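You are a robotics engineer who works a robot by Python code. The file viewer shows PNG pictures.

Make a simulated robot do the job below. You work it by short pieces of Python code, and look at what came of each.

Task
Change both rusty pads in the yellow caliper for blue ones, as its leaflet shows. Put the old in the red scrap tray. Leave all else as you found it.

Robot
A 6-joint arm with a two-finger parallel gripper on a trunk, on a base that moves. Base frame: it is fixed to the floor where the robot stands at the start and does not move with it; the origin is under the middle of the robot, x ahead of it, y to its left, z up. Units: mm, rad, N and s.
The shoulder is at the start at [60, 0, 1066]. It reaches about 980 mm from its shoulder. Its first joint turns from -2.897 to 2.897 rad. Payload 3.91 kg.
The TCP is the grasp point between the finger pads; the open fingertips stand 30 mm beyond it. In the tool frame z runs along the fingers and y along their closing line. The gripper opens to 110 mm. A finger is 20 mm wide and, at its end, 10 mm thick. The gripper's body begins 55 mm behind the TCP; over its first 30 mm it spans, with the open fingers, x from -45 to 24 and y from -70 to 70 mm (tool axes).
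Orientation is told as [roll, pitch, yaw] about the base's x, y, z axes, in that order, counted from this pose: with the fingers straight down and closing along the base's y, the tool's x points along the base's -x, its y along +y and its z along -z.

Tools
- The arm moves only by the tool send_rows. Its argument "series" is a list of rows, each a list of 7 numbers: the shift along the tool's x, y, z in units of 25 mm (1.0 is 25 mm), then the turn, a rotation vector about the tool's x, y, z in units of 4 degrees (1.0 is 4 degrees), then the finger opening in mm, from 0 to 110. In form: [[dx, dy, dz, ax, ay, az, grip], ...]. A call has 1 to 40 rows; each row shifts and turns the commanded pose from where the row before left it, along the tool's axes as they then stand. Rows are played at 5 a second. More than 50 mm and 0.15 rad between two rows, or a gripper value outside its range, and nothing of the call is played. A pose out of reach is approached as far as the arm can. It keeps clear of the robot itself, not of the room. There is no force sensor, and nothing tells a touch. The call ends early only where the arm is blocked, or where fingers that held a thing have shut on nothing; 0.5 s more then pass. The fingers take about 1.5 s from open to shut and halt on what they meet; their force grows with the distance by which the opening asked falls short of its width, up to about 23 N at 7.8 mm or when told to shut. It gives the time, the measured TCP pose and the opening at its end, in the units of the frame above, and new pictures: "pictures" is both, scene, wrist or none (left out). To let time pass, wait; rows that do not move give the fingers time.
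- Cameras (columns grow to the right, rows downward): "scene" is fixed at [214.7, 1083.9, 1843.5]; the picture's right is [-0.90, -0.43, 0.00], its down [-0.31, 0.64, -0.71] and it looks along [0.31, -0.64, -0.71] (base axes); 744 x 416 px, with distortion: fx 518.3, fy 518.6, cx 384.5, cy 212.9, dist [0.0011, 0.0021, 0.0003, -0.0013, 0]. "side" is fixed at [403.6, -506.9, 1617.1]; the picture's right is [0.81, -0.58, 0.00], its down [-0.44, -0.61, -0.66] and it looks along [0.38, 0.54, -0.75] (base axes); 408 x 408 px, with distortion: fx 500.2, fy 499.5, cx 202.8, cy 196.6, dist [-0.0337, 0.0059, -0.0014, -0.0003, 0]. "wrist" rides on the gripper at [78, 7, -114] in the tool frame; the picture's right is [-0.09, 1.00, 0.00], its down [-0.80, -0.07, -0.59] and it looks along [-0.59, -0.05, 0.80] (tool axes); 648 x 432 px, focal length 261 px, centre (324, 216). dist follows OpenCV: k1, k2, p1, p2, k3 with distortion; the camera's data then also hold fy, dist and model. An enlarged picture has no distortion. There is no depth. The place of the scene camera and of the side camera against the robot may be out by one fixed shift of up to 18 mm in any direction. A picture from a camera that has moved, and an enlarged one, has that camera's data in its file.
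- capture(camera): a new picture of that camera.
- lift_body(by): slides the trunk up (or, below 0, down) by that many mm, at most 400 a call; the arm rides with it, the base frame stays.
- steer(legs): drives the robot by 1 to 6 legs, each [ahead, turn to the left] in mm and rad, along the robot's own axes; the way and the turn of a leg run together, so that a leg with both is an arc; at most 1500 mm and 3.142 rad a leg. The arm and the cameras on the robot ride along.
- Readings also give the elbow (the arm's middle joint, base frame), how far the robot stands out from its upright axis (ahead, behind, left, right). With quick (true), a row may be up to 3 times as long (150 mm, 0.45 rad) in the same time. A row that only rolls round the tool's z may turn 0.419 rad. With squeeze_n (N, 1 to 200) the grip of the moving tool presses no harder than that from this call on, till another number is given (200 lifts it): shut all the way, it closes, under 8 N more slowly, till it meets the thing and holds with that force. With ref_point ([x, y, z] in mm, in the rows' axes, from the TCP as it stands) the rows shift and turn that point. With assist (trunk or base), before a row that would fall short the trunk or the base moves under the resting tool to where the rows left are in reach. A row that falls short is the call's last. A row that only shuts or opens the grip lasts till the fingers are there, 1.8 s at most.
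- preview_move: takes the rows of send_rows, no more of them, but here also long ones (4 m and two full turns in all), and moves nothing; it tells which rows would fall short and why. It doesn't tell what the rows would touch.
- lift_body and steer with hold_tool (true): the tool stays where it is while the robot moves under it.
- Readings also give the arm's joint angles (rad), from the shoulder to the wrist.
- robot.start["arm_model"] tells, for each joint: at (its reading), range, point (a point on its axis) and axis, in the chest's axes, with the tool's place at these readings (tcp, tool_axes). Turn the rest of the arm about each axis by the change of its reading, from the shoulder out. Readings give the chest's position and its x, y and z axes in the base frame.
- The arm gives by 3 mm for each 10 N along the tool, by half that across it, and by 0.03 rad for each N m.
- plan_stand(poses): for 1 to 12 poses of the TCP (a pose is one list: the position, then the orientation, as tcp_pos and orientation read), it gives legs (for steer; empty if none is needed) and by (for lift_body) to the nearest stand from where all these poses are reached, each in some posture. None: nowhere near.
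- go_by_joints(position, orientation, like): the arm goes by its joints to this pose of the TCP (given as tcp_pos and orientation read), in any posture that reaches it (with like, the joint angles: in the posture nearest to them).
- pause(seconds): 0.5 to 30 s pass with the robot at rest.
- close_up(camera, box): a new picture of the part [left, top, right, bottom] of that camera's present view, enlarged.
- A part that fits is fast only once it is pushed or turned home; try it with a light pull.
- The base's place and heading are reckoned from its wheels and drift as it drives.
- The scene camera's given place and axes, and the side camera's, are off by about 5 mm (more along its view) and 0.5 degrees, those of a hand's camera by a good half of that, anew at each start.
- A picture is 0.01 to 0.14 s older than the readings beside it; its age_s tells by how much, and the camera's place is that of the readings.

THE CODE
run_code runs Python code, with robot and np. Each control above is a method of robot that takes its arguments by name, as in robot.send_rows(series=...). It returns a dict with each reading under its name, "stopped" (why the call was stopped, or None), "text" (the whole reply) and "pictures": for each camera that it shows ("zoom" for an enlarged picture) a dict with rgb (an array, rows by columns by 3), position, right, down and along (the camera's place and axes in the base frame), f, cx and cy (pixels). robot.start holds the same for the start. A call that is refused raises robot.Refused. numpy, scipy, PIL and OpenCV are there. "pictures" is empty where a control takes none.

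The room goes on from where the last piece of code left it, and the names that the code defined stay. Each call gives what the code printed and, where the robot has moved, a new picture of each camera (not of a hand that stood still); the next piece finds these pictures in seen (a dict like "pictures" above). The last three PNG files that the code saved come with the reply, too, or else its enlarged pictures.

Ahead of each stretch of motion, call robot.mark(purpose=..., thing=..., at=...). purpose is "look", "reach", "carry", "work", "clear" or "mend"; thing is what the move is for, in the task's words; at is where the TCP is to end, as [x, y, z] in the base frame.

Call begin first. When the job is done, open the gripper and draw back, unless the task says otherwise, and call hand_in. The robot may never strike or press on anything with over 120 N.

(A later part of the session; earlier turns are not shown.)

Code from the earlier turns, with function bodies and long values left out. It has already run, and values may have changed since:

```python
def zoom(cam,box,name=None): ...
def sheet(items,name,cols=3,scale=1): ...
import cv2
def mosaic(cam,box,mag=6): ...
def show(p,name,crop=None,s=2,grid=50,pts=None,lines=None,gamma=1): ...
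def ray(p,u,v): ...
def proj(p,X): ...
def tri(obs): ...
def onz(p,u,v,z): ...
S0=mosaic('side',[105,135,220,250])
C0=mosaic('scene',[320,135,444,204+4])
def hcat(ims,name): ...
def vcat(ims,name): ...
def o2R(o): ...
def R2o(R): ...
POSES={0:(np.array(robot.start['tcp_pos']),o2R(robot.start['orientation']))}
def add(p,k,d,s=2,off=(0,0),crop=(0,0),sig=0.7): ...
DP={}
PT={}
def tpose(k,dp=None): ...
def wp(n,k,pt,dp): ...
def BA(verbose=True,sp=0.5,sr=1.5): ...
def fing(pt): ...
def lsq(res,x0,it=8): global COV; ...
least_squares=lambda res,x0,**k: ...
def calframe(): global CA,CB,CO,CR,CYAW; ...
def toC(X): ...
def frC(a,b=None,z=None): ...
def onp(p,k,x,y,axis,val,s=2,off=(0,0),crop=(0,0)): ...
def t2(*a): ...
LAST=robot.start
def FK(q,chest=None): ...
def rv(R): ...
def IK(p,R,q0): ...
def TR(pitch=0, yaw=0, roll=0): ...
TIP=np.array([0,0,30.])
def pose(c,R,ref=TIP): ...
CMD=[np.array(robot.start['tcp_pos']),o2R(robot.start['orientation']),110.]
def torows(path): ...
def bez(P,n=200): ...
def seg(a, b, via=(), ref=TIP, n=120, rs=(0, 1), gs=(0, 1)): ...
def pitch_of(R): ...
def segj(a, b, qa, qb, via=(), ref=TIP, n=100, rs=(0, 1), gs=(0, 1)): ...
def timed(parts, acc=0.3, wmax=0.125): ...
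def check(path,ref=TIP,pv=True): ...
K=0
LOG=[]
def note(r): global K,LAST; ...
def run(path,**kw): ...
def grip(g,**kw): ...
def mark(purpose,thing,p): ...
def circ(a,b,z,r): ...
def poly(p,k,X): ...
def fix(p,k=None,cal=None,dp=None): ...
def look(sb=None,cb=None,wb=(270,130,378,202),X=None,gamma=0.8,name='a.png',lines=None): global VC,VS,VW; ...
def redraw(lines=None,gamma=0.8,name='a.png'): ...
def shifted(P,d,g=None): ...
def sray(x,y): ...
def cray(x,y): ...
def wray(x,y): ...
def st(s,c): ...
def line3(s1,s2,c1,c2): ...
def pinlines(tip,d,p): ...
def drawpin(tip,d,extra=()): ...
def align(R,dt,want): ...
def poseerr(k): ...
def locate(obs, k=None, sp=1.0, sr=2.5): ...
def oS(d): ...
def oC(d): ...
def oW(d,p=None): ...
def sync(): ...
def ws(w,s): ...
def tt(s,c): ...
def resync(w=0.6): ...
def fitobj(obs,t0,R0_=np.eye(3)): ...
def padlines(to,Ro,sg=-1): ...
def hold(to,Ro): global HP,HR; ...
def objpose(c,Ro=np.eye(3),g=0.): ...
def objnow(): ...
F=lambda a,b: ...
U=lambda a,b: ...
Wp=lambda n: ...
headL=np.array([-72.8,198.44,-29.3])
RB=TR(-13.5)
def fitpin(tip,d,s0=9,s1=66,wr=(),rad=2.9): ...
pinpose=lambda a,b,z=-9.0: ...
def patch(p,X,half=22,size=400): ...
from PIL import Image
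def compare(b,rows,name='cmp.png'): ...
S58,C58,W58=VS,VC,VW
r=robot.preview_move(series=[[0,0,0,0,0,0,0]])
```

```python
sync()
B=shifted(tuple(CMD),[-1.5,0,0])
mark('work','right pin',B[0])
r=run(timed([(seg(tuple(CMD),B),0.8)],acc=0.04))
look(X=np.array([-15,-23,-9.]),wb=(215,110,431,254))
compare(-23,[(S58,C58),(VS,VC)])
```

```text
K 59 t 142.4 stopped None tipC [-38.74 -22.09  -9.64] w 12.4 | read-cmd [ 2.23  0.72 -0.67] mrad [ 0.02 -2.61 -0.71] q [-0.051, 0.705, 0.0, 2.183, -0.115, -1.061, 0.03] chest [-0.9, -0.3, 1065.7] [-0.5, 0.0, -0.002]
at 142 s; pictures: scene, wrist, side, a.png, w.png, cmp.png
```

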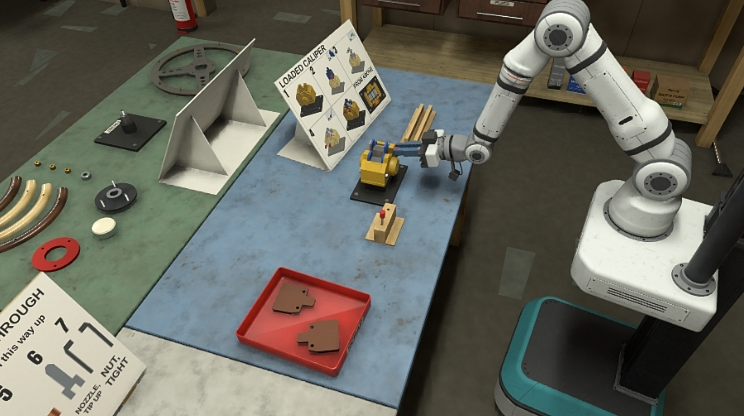

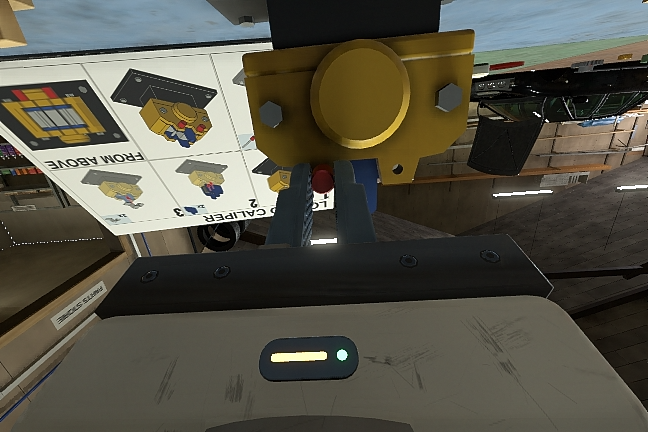

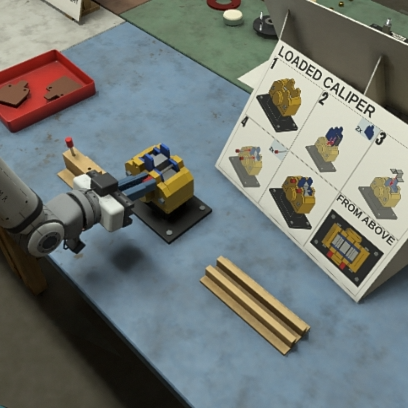

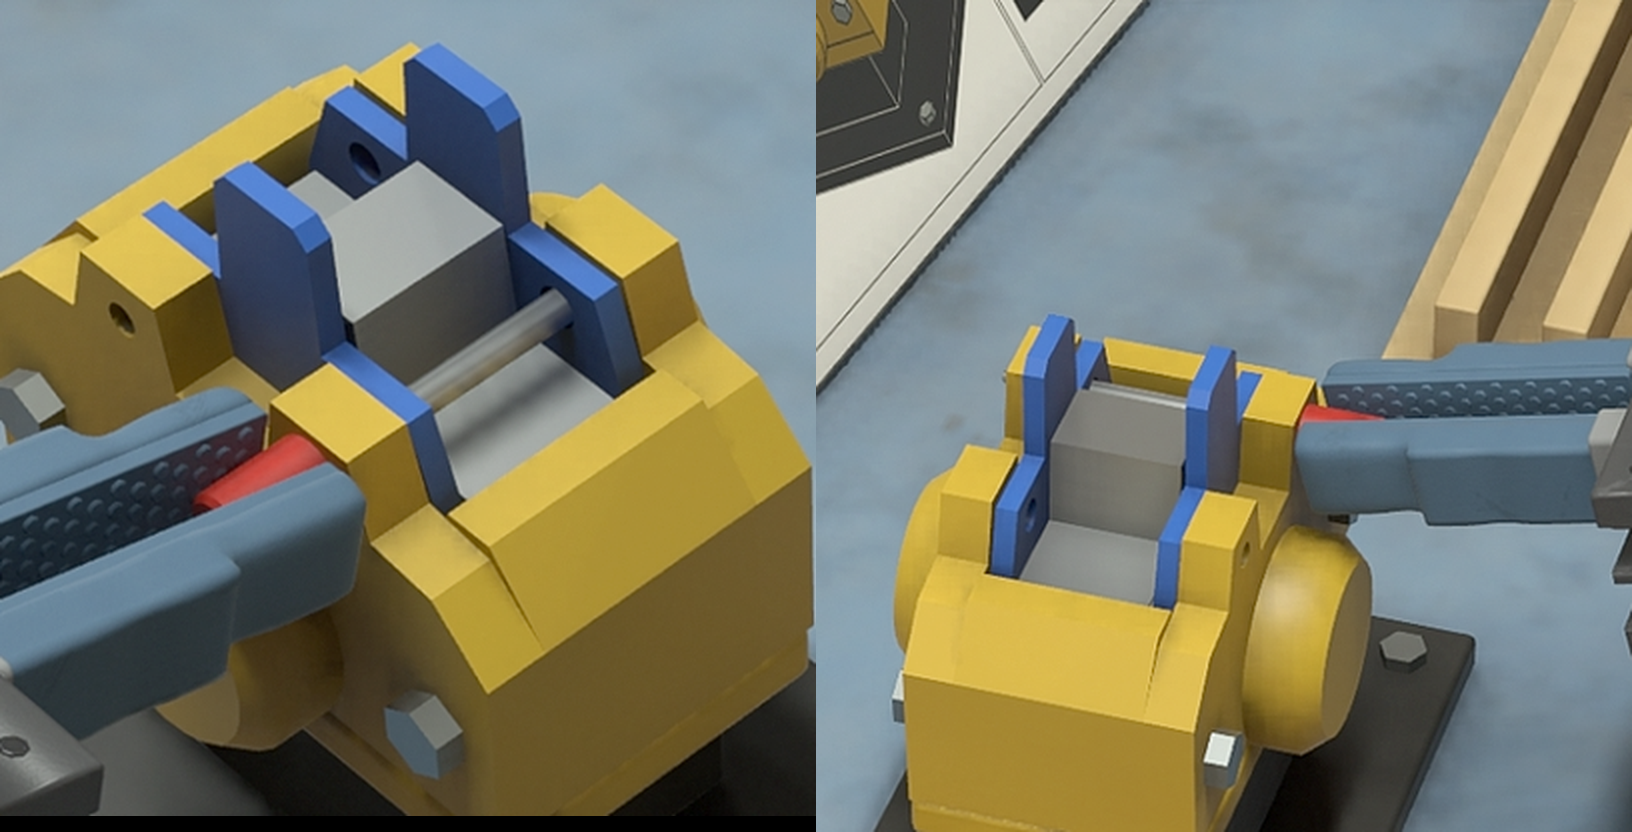

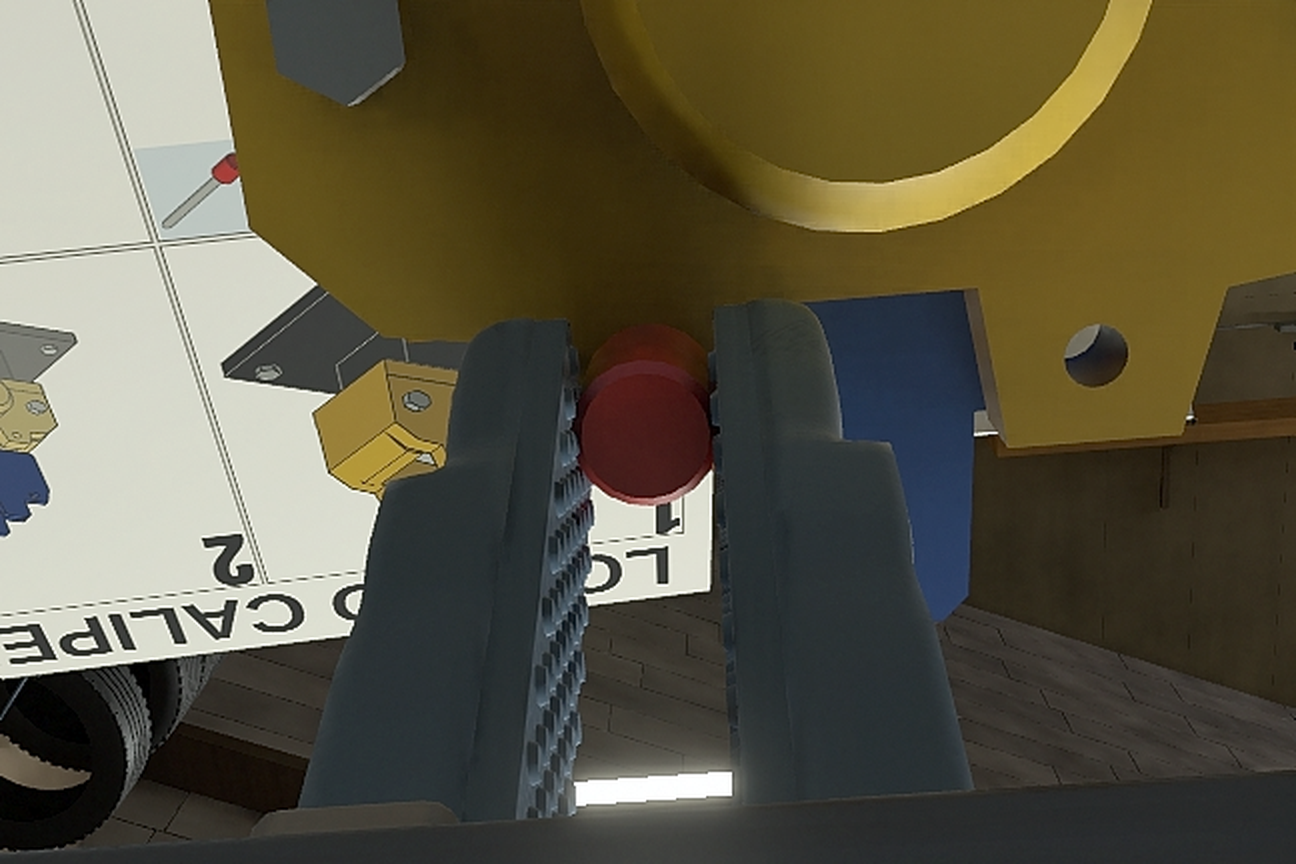

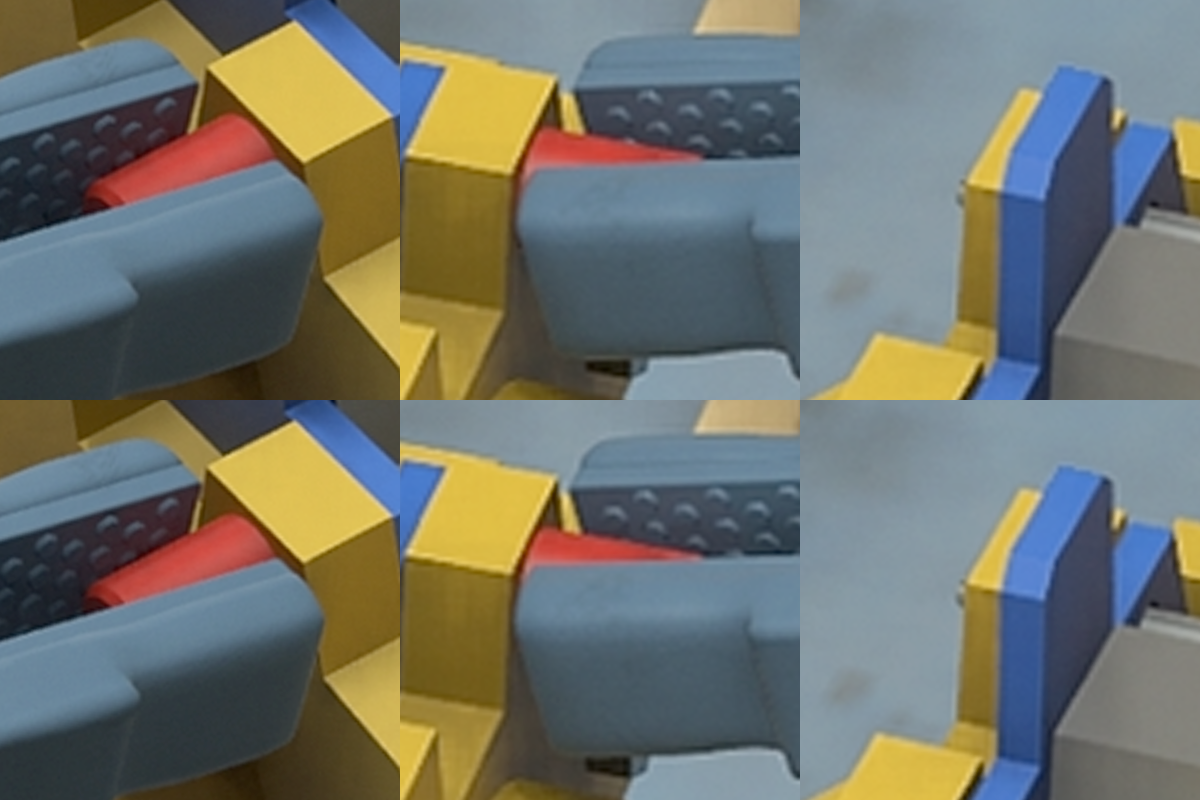

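```python
S59,C59,W59=VS,VC,VW
B=shifted(tuple(CMD),[-2.5,0,0])
mark('work','right pin',B[0])
r=run(timed([(seg(tuple(CMD),B),1.0)],acc=0.04))
look(X=np.array([-15,-23,-9.]),wb=(215,110,431,254))
compare(-23,[(S59,C59),(VS,VC)])
```

```text
K 60 t 143.5 stopped None tipC [-38.78 -22.03  -9.59] w 12.4 | read-cmd [ 4.73  0.72 -0.47] mrad [1.31 2.39 1.12] q [-0.051, 0.702, 0.0, 2.185, -0.115, -1.056, 0.031] chest [-0.5, -0.4, 1066.4] [-0.5, 0.0, -0.002]
at 143 s; pictures: scene, wrist, side, a.png, w.png, cmp.png
```

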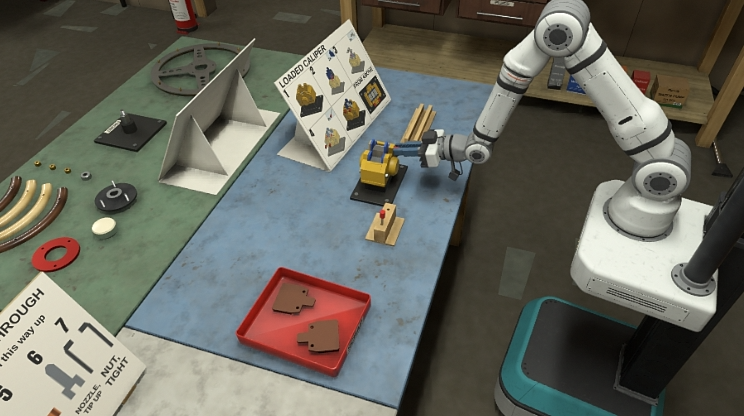

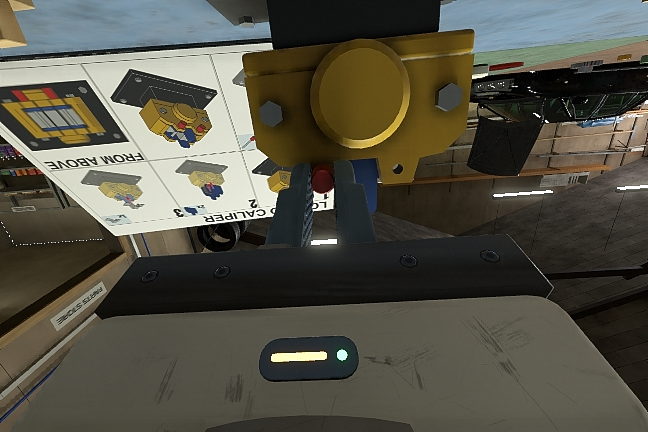

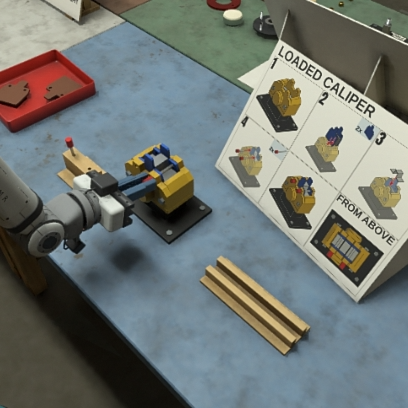

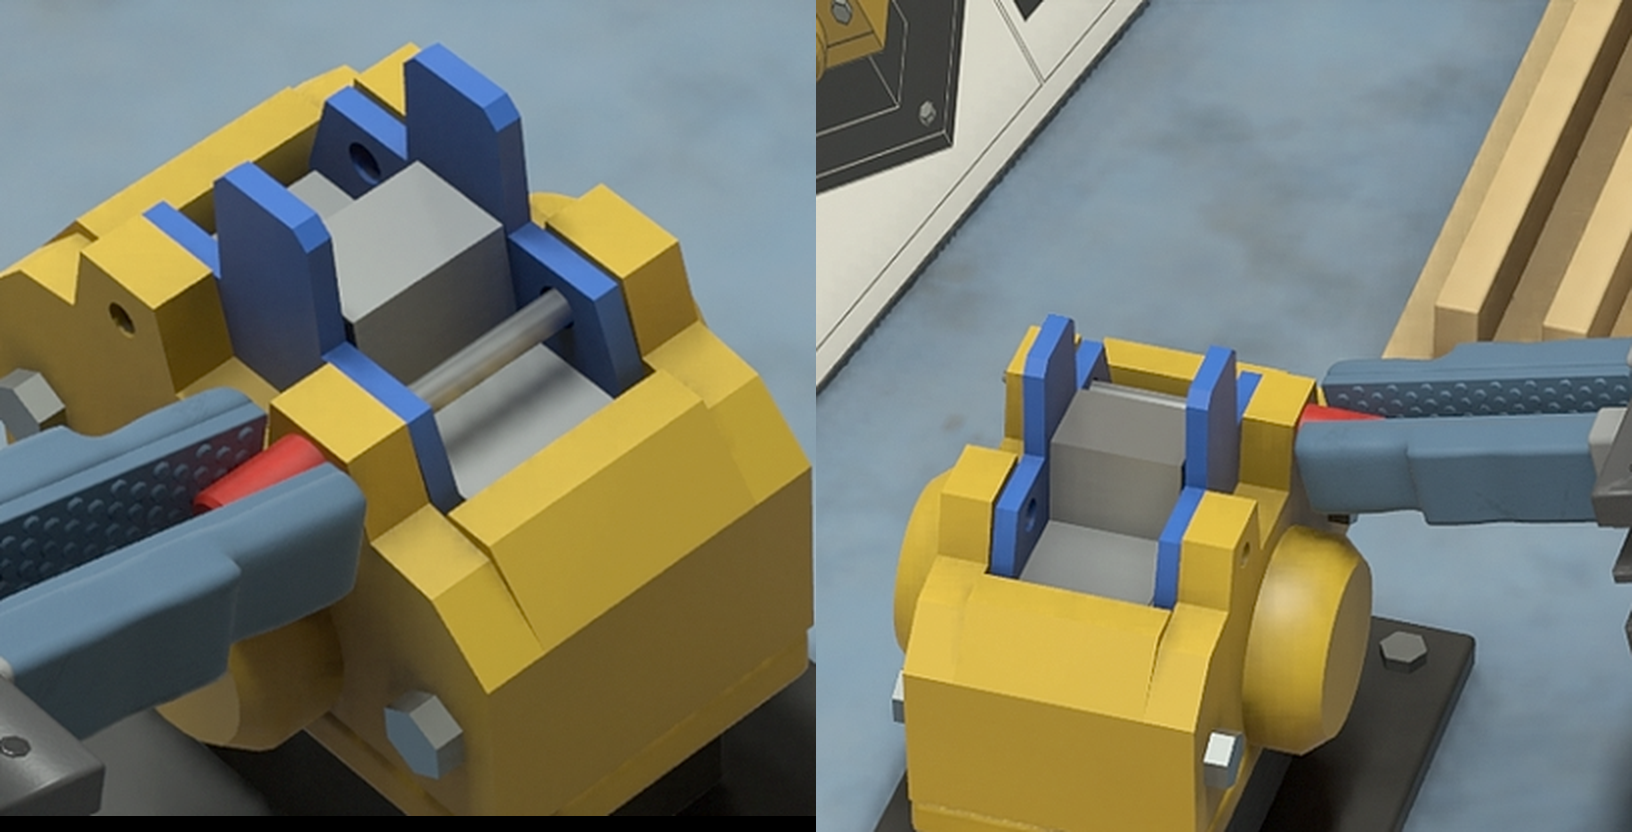

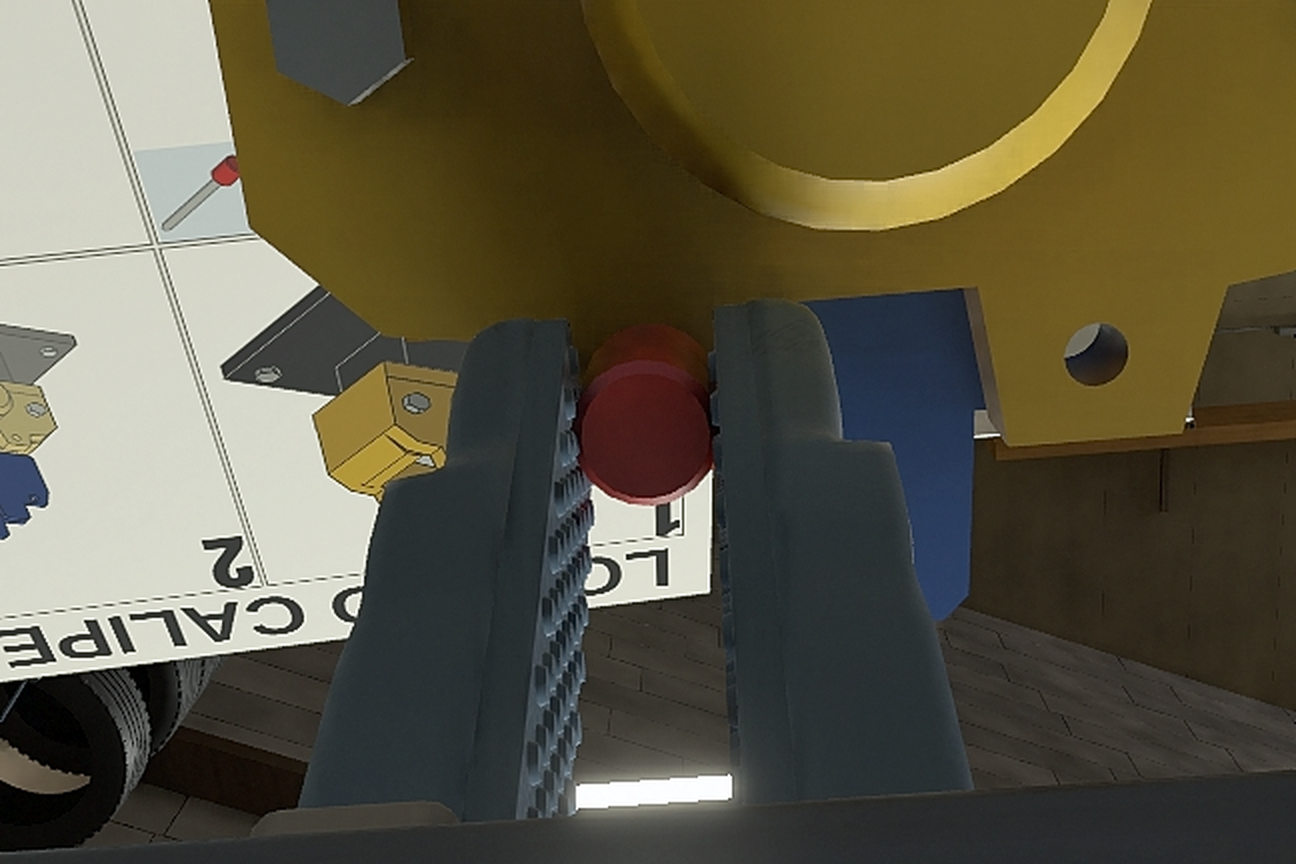

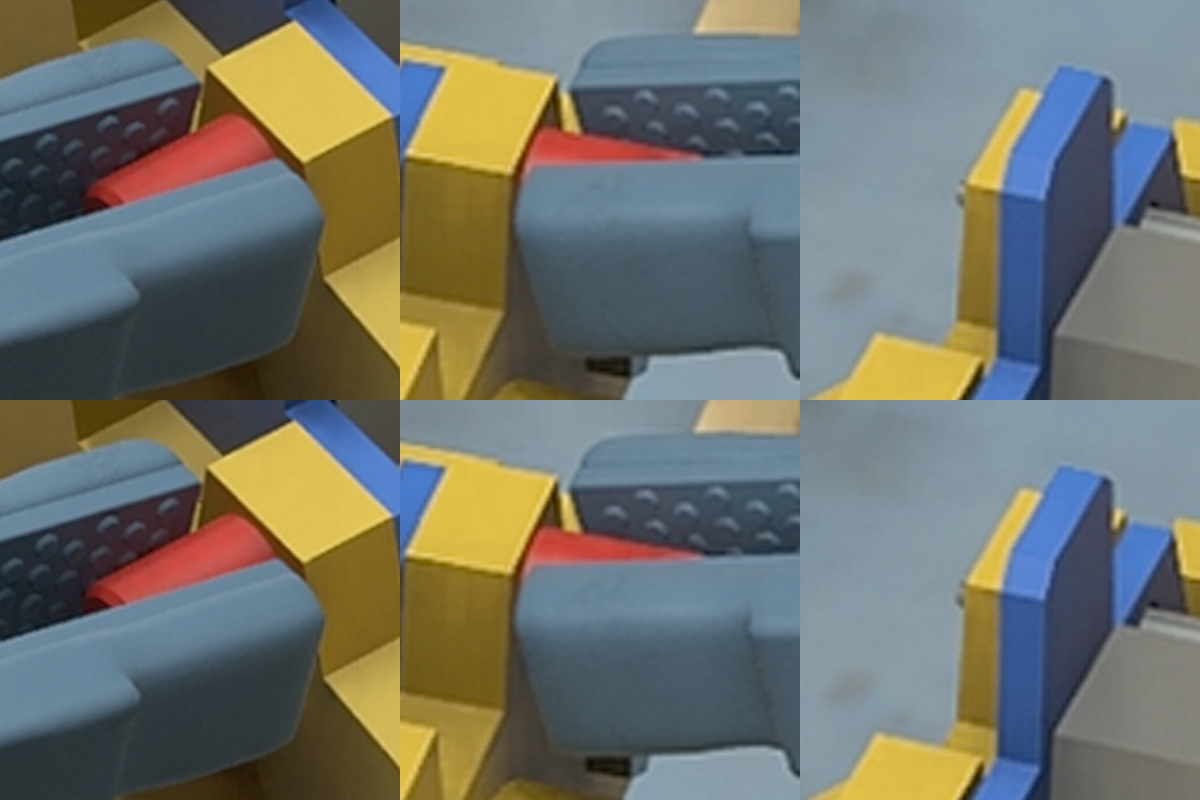

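```python
look(X=np.array([-72,190,-55.]),wb=(215,110,431,254))
print(headL, toC(PT['hL']))
for nm,X in [('head',frC(headL)),('hole',PT['hL']),('Knl',PT['Knl']),('Knr',PT['Knr'])]:
    print(nm,(proj(fix(VS),X)+.5)*2-.5,(proj(fix(VC),X)-[168,0]+.5)*2-.5+[816,0])
now=pose([-39.5,-22.8,-9.0],CMD[1])+(26.,)
A=shifted(now,[-20,0,0])
H=pose([-72,198.3,-21.3],RB)+(26.,)
qa,e=IK(A[0],A[1],np.array(LAST['joint angles'])); qb,e2=IK(H[0],H[1],np.array([-0.41,0.87,0,1.1,0.06,1.38,0.24])); print(qa,e,qb,e2)
path=timed([(seg(now,A),12),(segj(A,H,qa,qb,via=[(-90,-23,-9),(-78,170,15),(-72,198.3,10)]),36)])
check(path,pv=False)
```

```text
[-72.8  198.44 -29.3 ] [-70.4  197.94 -77.13]
head [352.11 278.76] [1214.55  359.59]
hole [418.25 473.99] [1206.97  512.68]
Knl [277.45 453.21] [1242.78  600.77]
Knr [610.7  745.48] [1378.48  280.58]
[-0.05  0.69  0.    2.24 -0.12 -1.1   0.03] 3.0579273926303987e-13 [-0.42  0.91  0.    1.11  0.06  1.35  0.24] 2.0253808003284494e-13
[-45. -23.  -9.] 75 26 [-0.05  0.7   0.    2.2  -0.11 -1.07  0.03] 0.0
[-57. -23.  -9.] 75 26 [-0.05  0.69  0.    2.24 -0.12 -1.1   0.03] 0.0
[-63. -22.  -9.] 72 26 [-0.05  0.66  0.    2.25 -0.11 -1.03  0.03] 0.0
[-69. -15.  -8.] 67 26 [-0.07  0.6   0.    2.25 -0.1  -0.89  0.04] 0.0
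[-74.   3.  -6.] 60 26 [-0.1   0.54  0.    2.24 -0.09 -0.69  0.06] 0.0
[-77.  28.  -3.] 53 26 [-0.15  0.49  0.    2.2  -0.07 -0.48  0.08] 0.0
[-78.  56.  -0.] 46 26 [-0.21  0.46  0.    2.14 -0.06 -0.27  0.1 ] 0.0
[-79.  85.   2.] 39 26 [-0.26  0.46  0.    2.06 -0.04 -0.06  0.11] 0.0
[-78. 114.   4.] 32 26 [-0.31  0.47  0.    1.96 -0.03  0.14  0.13] 0.0
[-77. 139.   4.] 25 26 [-0.35  0.51  0.    1.85 -0.02  0.35  0.15] 0.0
[-76. 161.   4.] 18 26 [-0.38  0.56  0.    1.72 -0.    0.54  0.17] 0.0
[-74. 177.   1.] 11 26 [-0.4   0.62  0.    1.59  0.01  0.73  0.18] 0.0
[-73. 189.  -3.] 4 26 [-0.42  0.69  0.    1.46  0.03  0.92  0.2 ] 0.0
[-72. 195.  -9.] -3 26 [-0.42  0.78  0.    1.32  0.04  1.09  0.22] 0.0
[-72. 198. -15.] -9 26 [-0.42  0.85  0.    1.21  0.05  1.23  0.23] 0.0
[-72. 198. -20.] -12 26 [-0.42  0.89  0.    1.14  0.06  1.32  0.24] 0.0
[-72. 198. -21.] -14 26 [-0.42  0.91  0.    1.11  0.06  1.35  0.24] 0.0
at 143 s; pictures: a.png, w.png
```

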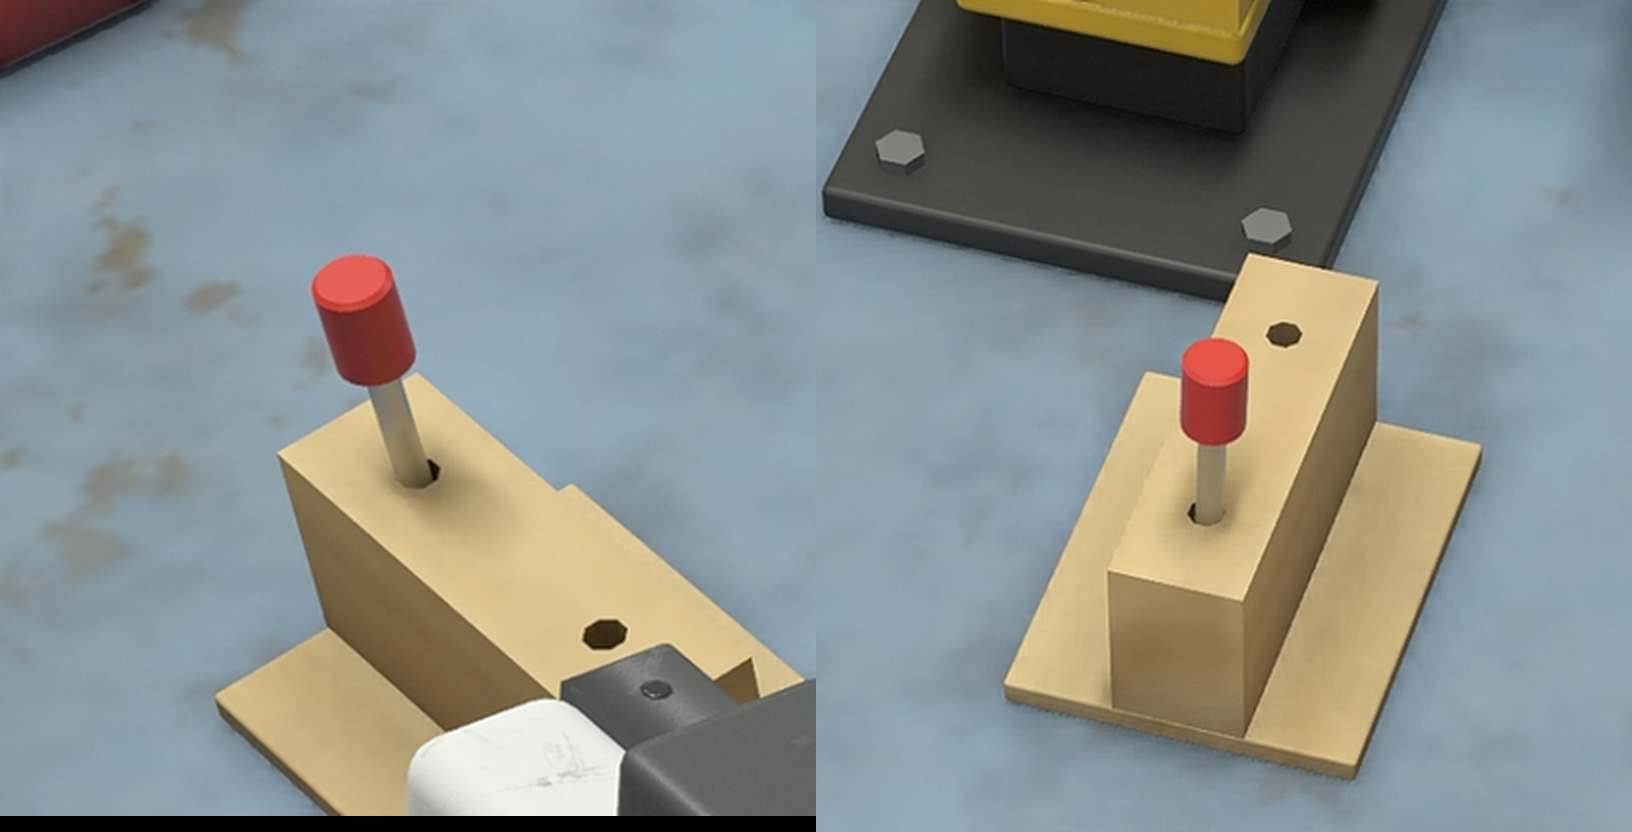

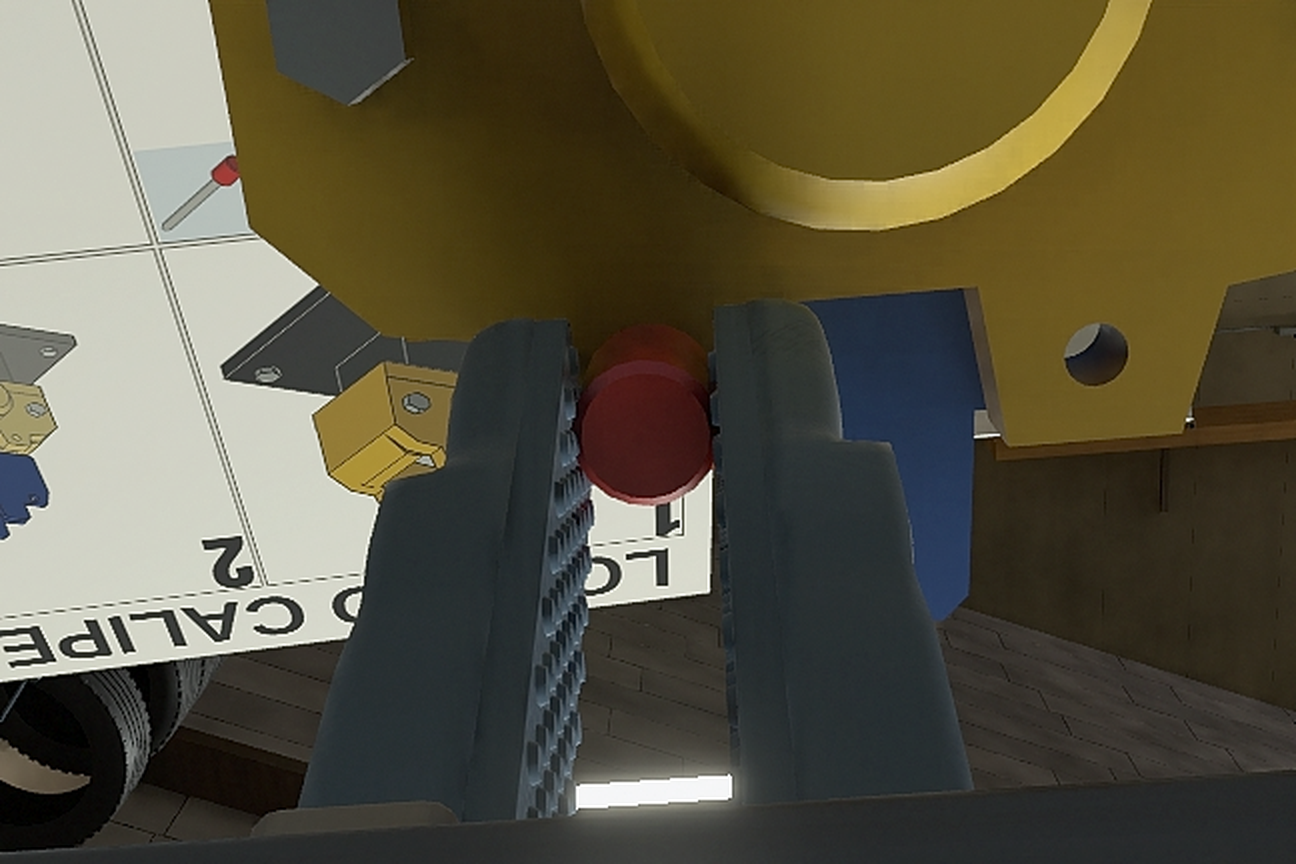

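```python
mark('clear','right pin',A[0])
r0=POSES[K][0].copy()
r=grip(26)
d=POSES[K][0]-r0; print('spring back',d@CR)
CMD[0]=now[0]+d
start=tuple(CMD)
path=timed([(seg(start,A),12),(segj(A,H,qa,qb,via=[(-90,-23,-9),(-78,170,15),(-72,198.3,10)]),36)])
pv=robot.preview_move(series=torows(path))['text']; print(pv)
if pv.startswith('every row'):
    mark('reach','left pin',H[0])
    r=run(path)
look(X=np.array([-72,190,-45.]),wb=(215,70,431,214))
```

```text
K 61 t 144.2 stopped None tipC [-37.4  -22.3   -8.89] w 25.5 | read-cmd [6.12 0.5  0.23] mrad [ 1.31  2.39 -0.88] q [-0.051, 0.7, 0.0, 2.182, -0.115, -1.052, 0.031] chest [-0.3, -0.3, 1066.4] [-0.5, 0.0, -0.002]
spring back [ 1.38 -0.21  0.7 ]
every row is in reach
K 62 t 148.4 stopped None tipC [-72.69 198.28 -20.31] w 25.5 | read-cmd [-0.76  0.17  1.  ] mrad [-5.84 -2.62  1.57] q [-0.419, 0.906, 0.0, 1.117, 0.058, 1.346, 0.246] chest [-0.4, -0.4, 1066.4] [-0.5, 0.0, -0.002]
at 148 s; pictures: scene, wrist, side, a.png, w.png
```

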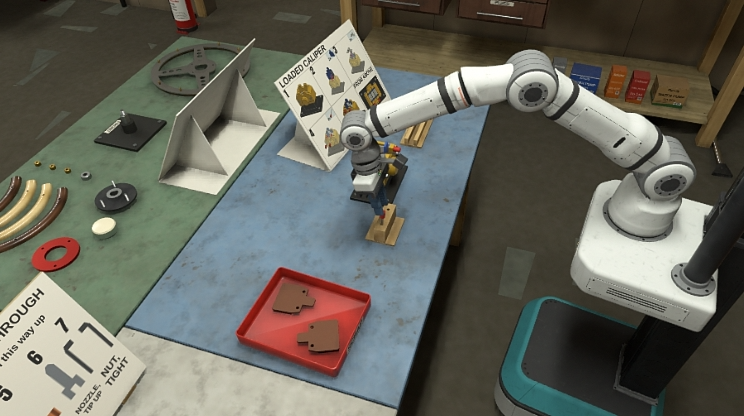

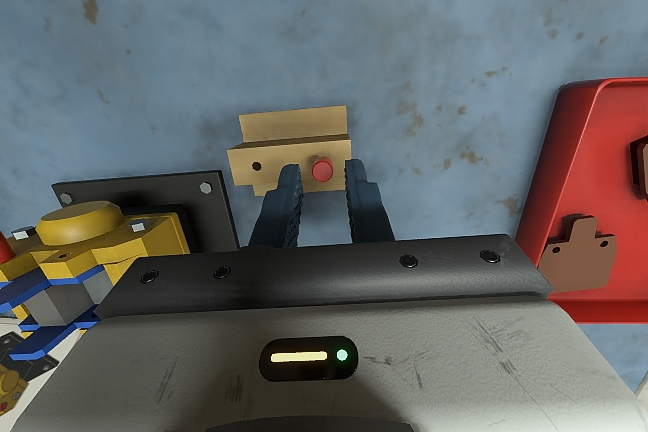

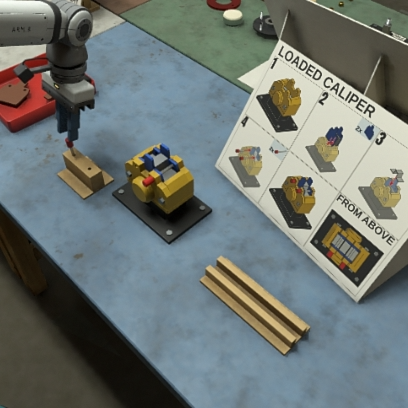

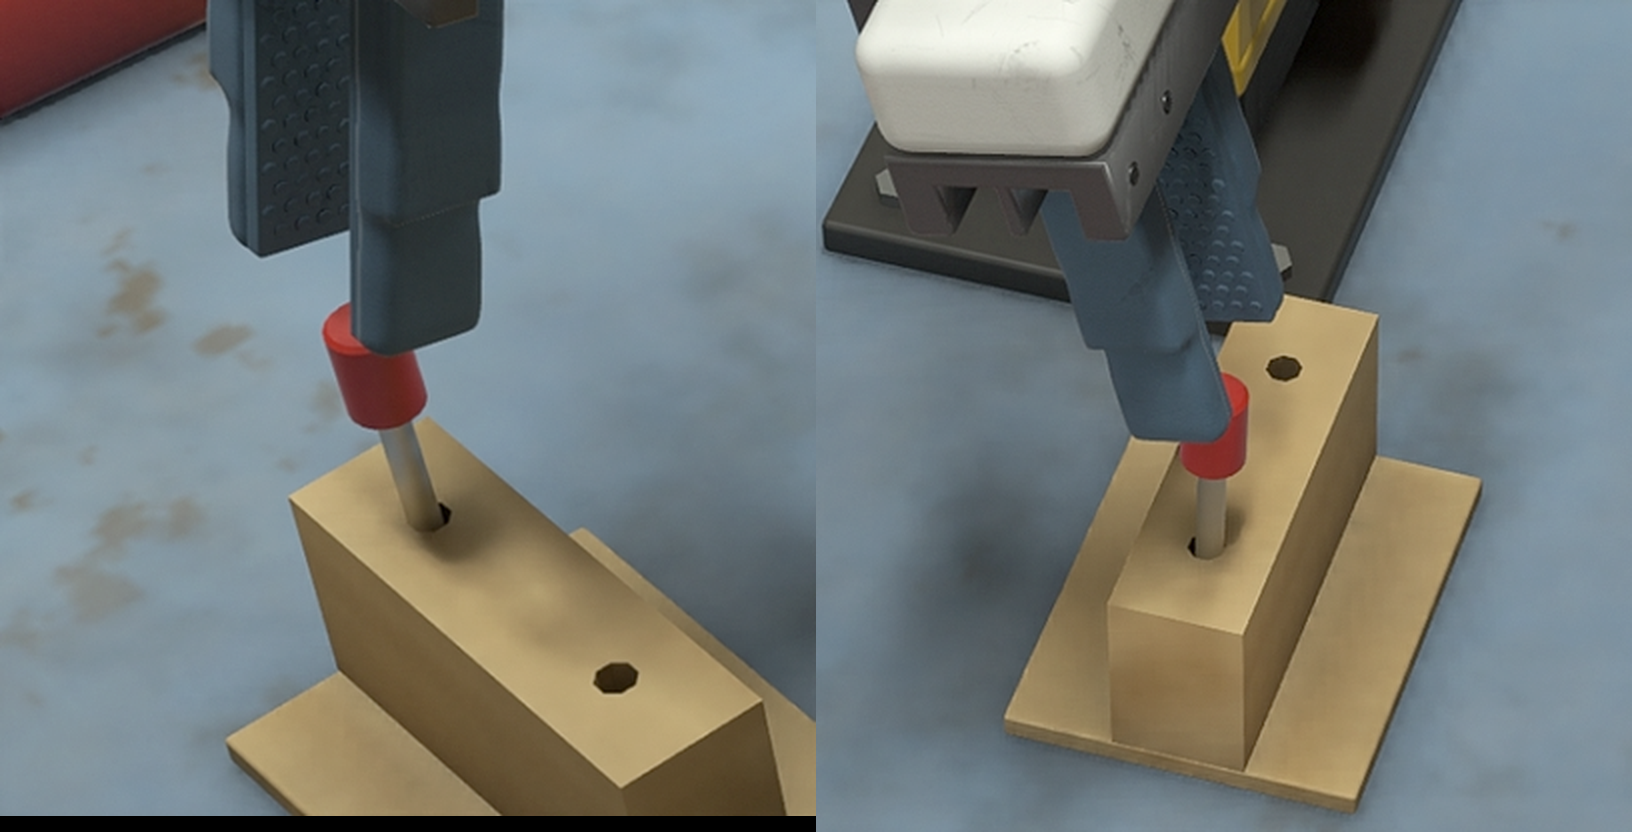

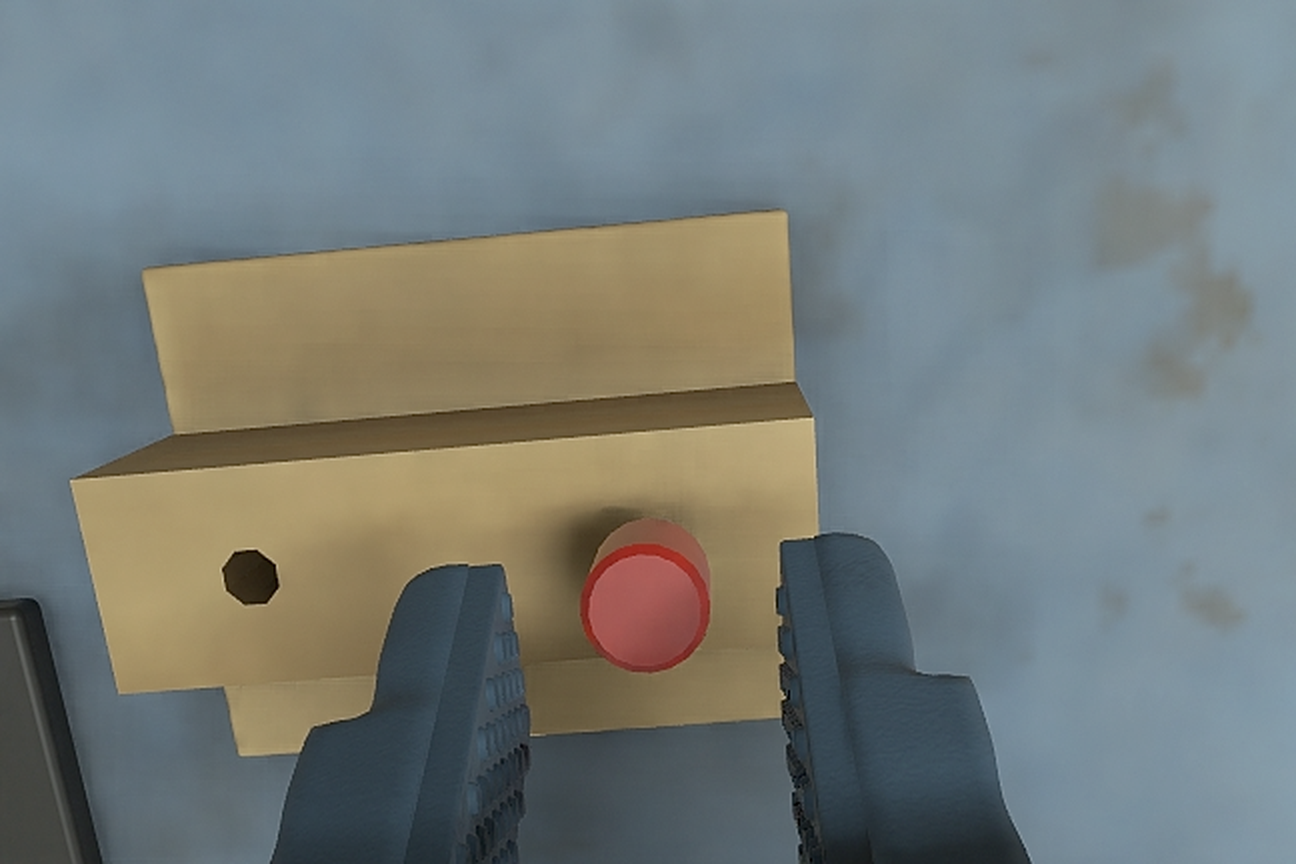

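```python
locate(oW({'Knr':(70,480),'Knl':(813,418),'Kfr':(119,694),'hR':(251,577),'KBnl':(795,381),'KBnr':(175,434)})+oS({'T+tp':(260,257)})+oC({'T-tp':(1274,321)}))
S62=mosaic('side',[118,140,186,208]); C62=mosaic('scene',[330,120,454,189])
compare(-23,[(S0,C0),(S62,C62)])
```

```text
res [-0.2 -0.2  0.1 -0.4  0.5 -0.3  0.3 -0.1  0.2  0.2 -0.3  0.7 -0.7  0.2 -0.5  0.3] 
tip [-72.11 199.09 -20.27] true-cmd (array([-0.11,  0.79,  1.03]), array([-4.67, -3.21,  2.03])) true-read [0.56 0.77 0.05]
at 148 s; pictures: cmp.png
```

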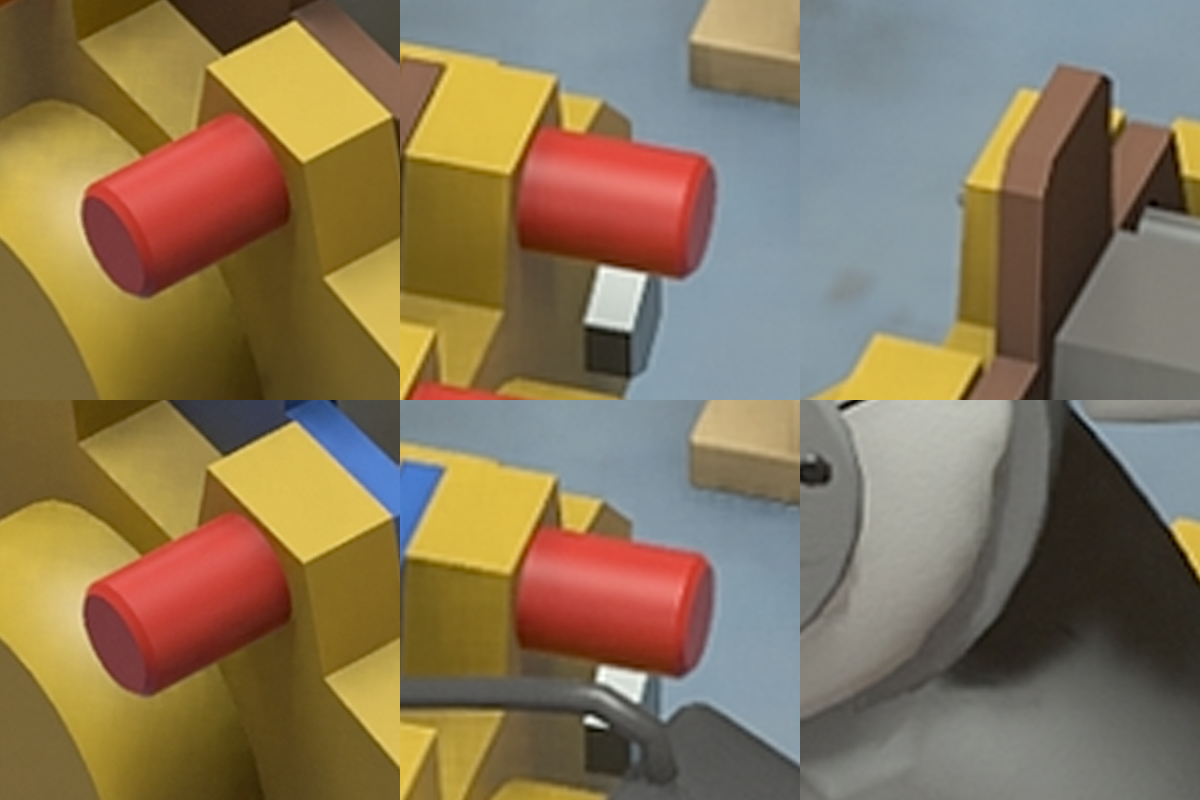

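```python
sync()
G=pose([-72.0,198.3,-43.0],RB)+(26.,)
mark('reach','left pin',G[0])
path=timed([(seg(tuple(CMD),G),9)],acc=0.12)+[(G[0],G[1],0.)]
r=run(path)
if not r['stopped'] and 11.5<r['width']<14:
    U=shifted(tuple(CMD),[-0.4,0,52])
    mark('carry','left pin',U[0])
    r=run(timed([(seg(tuple(CMD),U),13)],acc=0.12))
look(X=np.array([-72,195,-32.]),wb=(215,70,431,214))
```

```text
K 63 t 150.2 stopped None tipC [-73.6  199.11 -41.79] w 12.6 | read-cmd [-1.59  0.7   1.2 ] mrad [3.89 0.38 0.25] q [-0.415, 0.929, 0.0, 1.138, 0.065, 1.304, 0.236] chest [-0.2, -0.3, 1066.4] [-0.5, 0.0, -0.002]
K 64 t 151.8 stopped None tipC [-73.01 197.7    7.91] w 12.6 | read-cmd [-0.6  -0.71 -1.1 ] mrad [3.89 0.38 0.25] q [-0.414, 0.871, 0.0, 1.105, 0.065, 1.393, 0.241] chest [-0.3, -0.3, 1066.4] [-0.5, 0.0, -0.002]
at 152 s; pictures: scene, wrist, side, a.png, w.png
```

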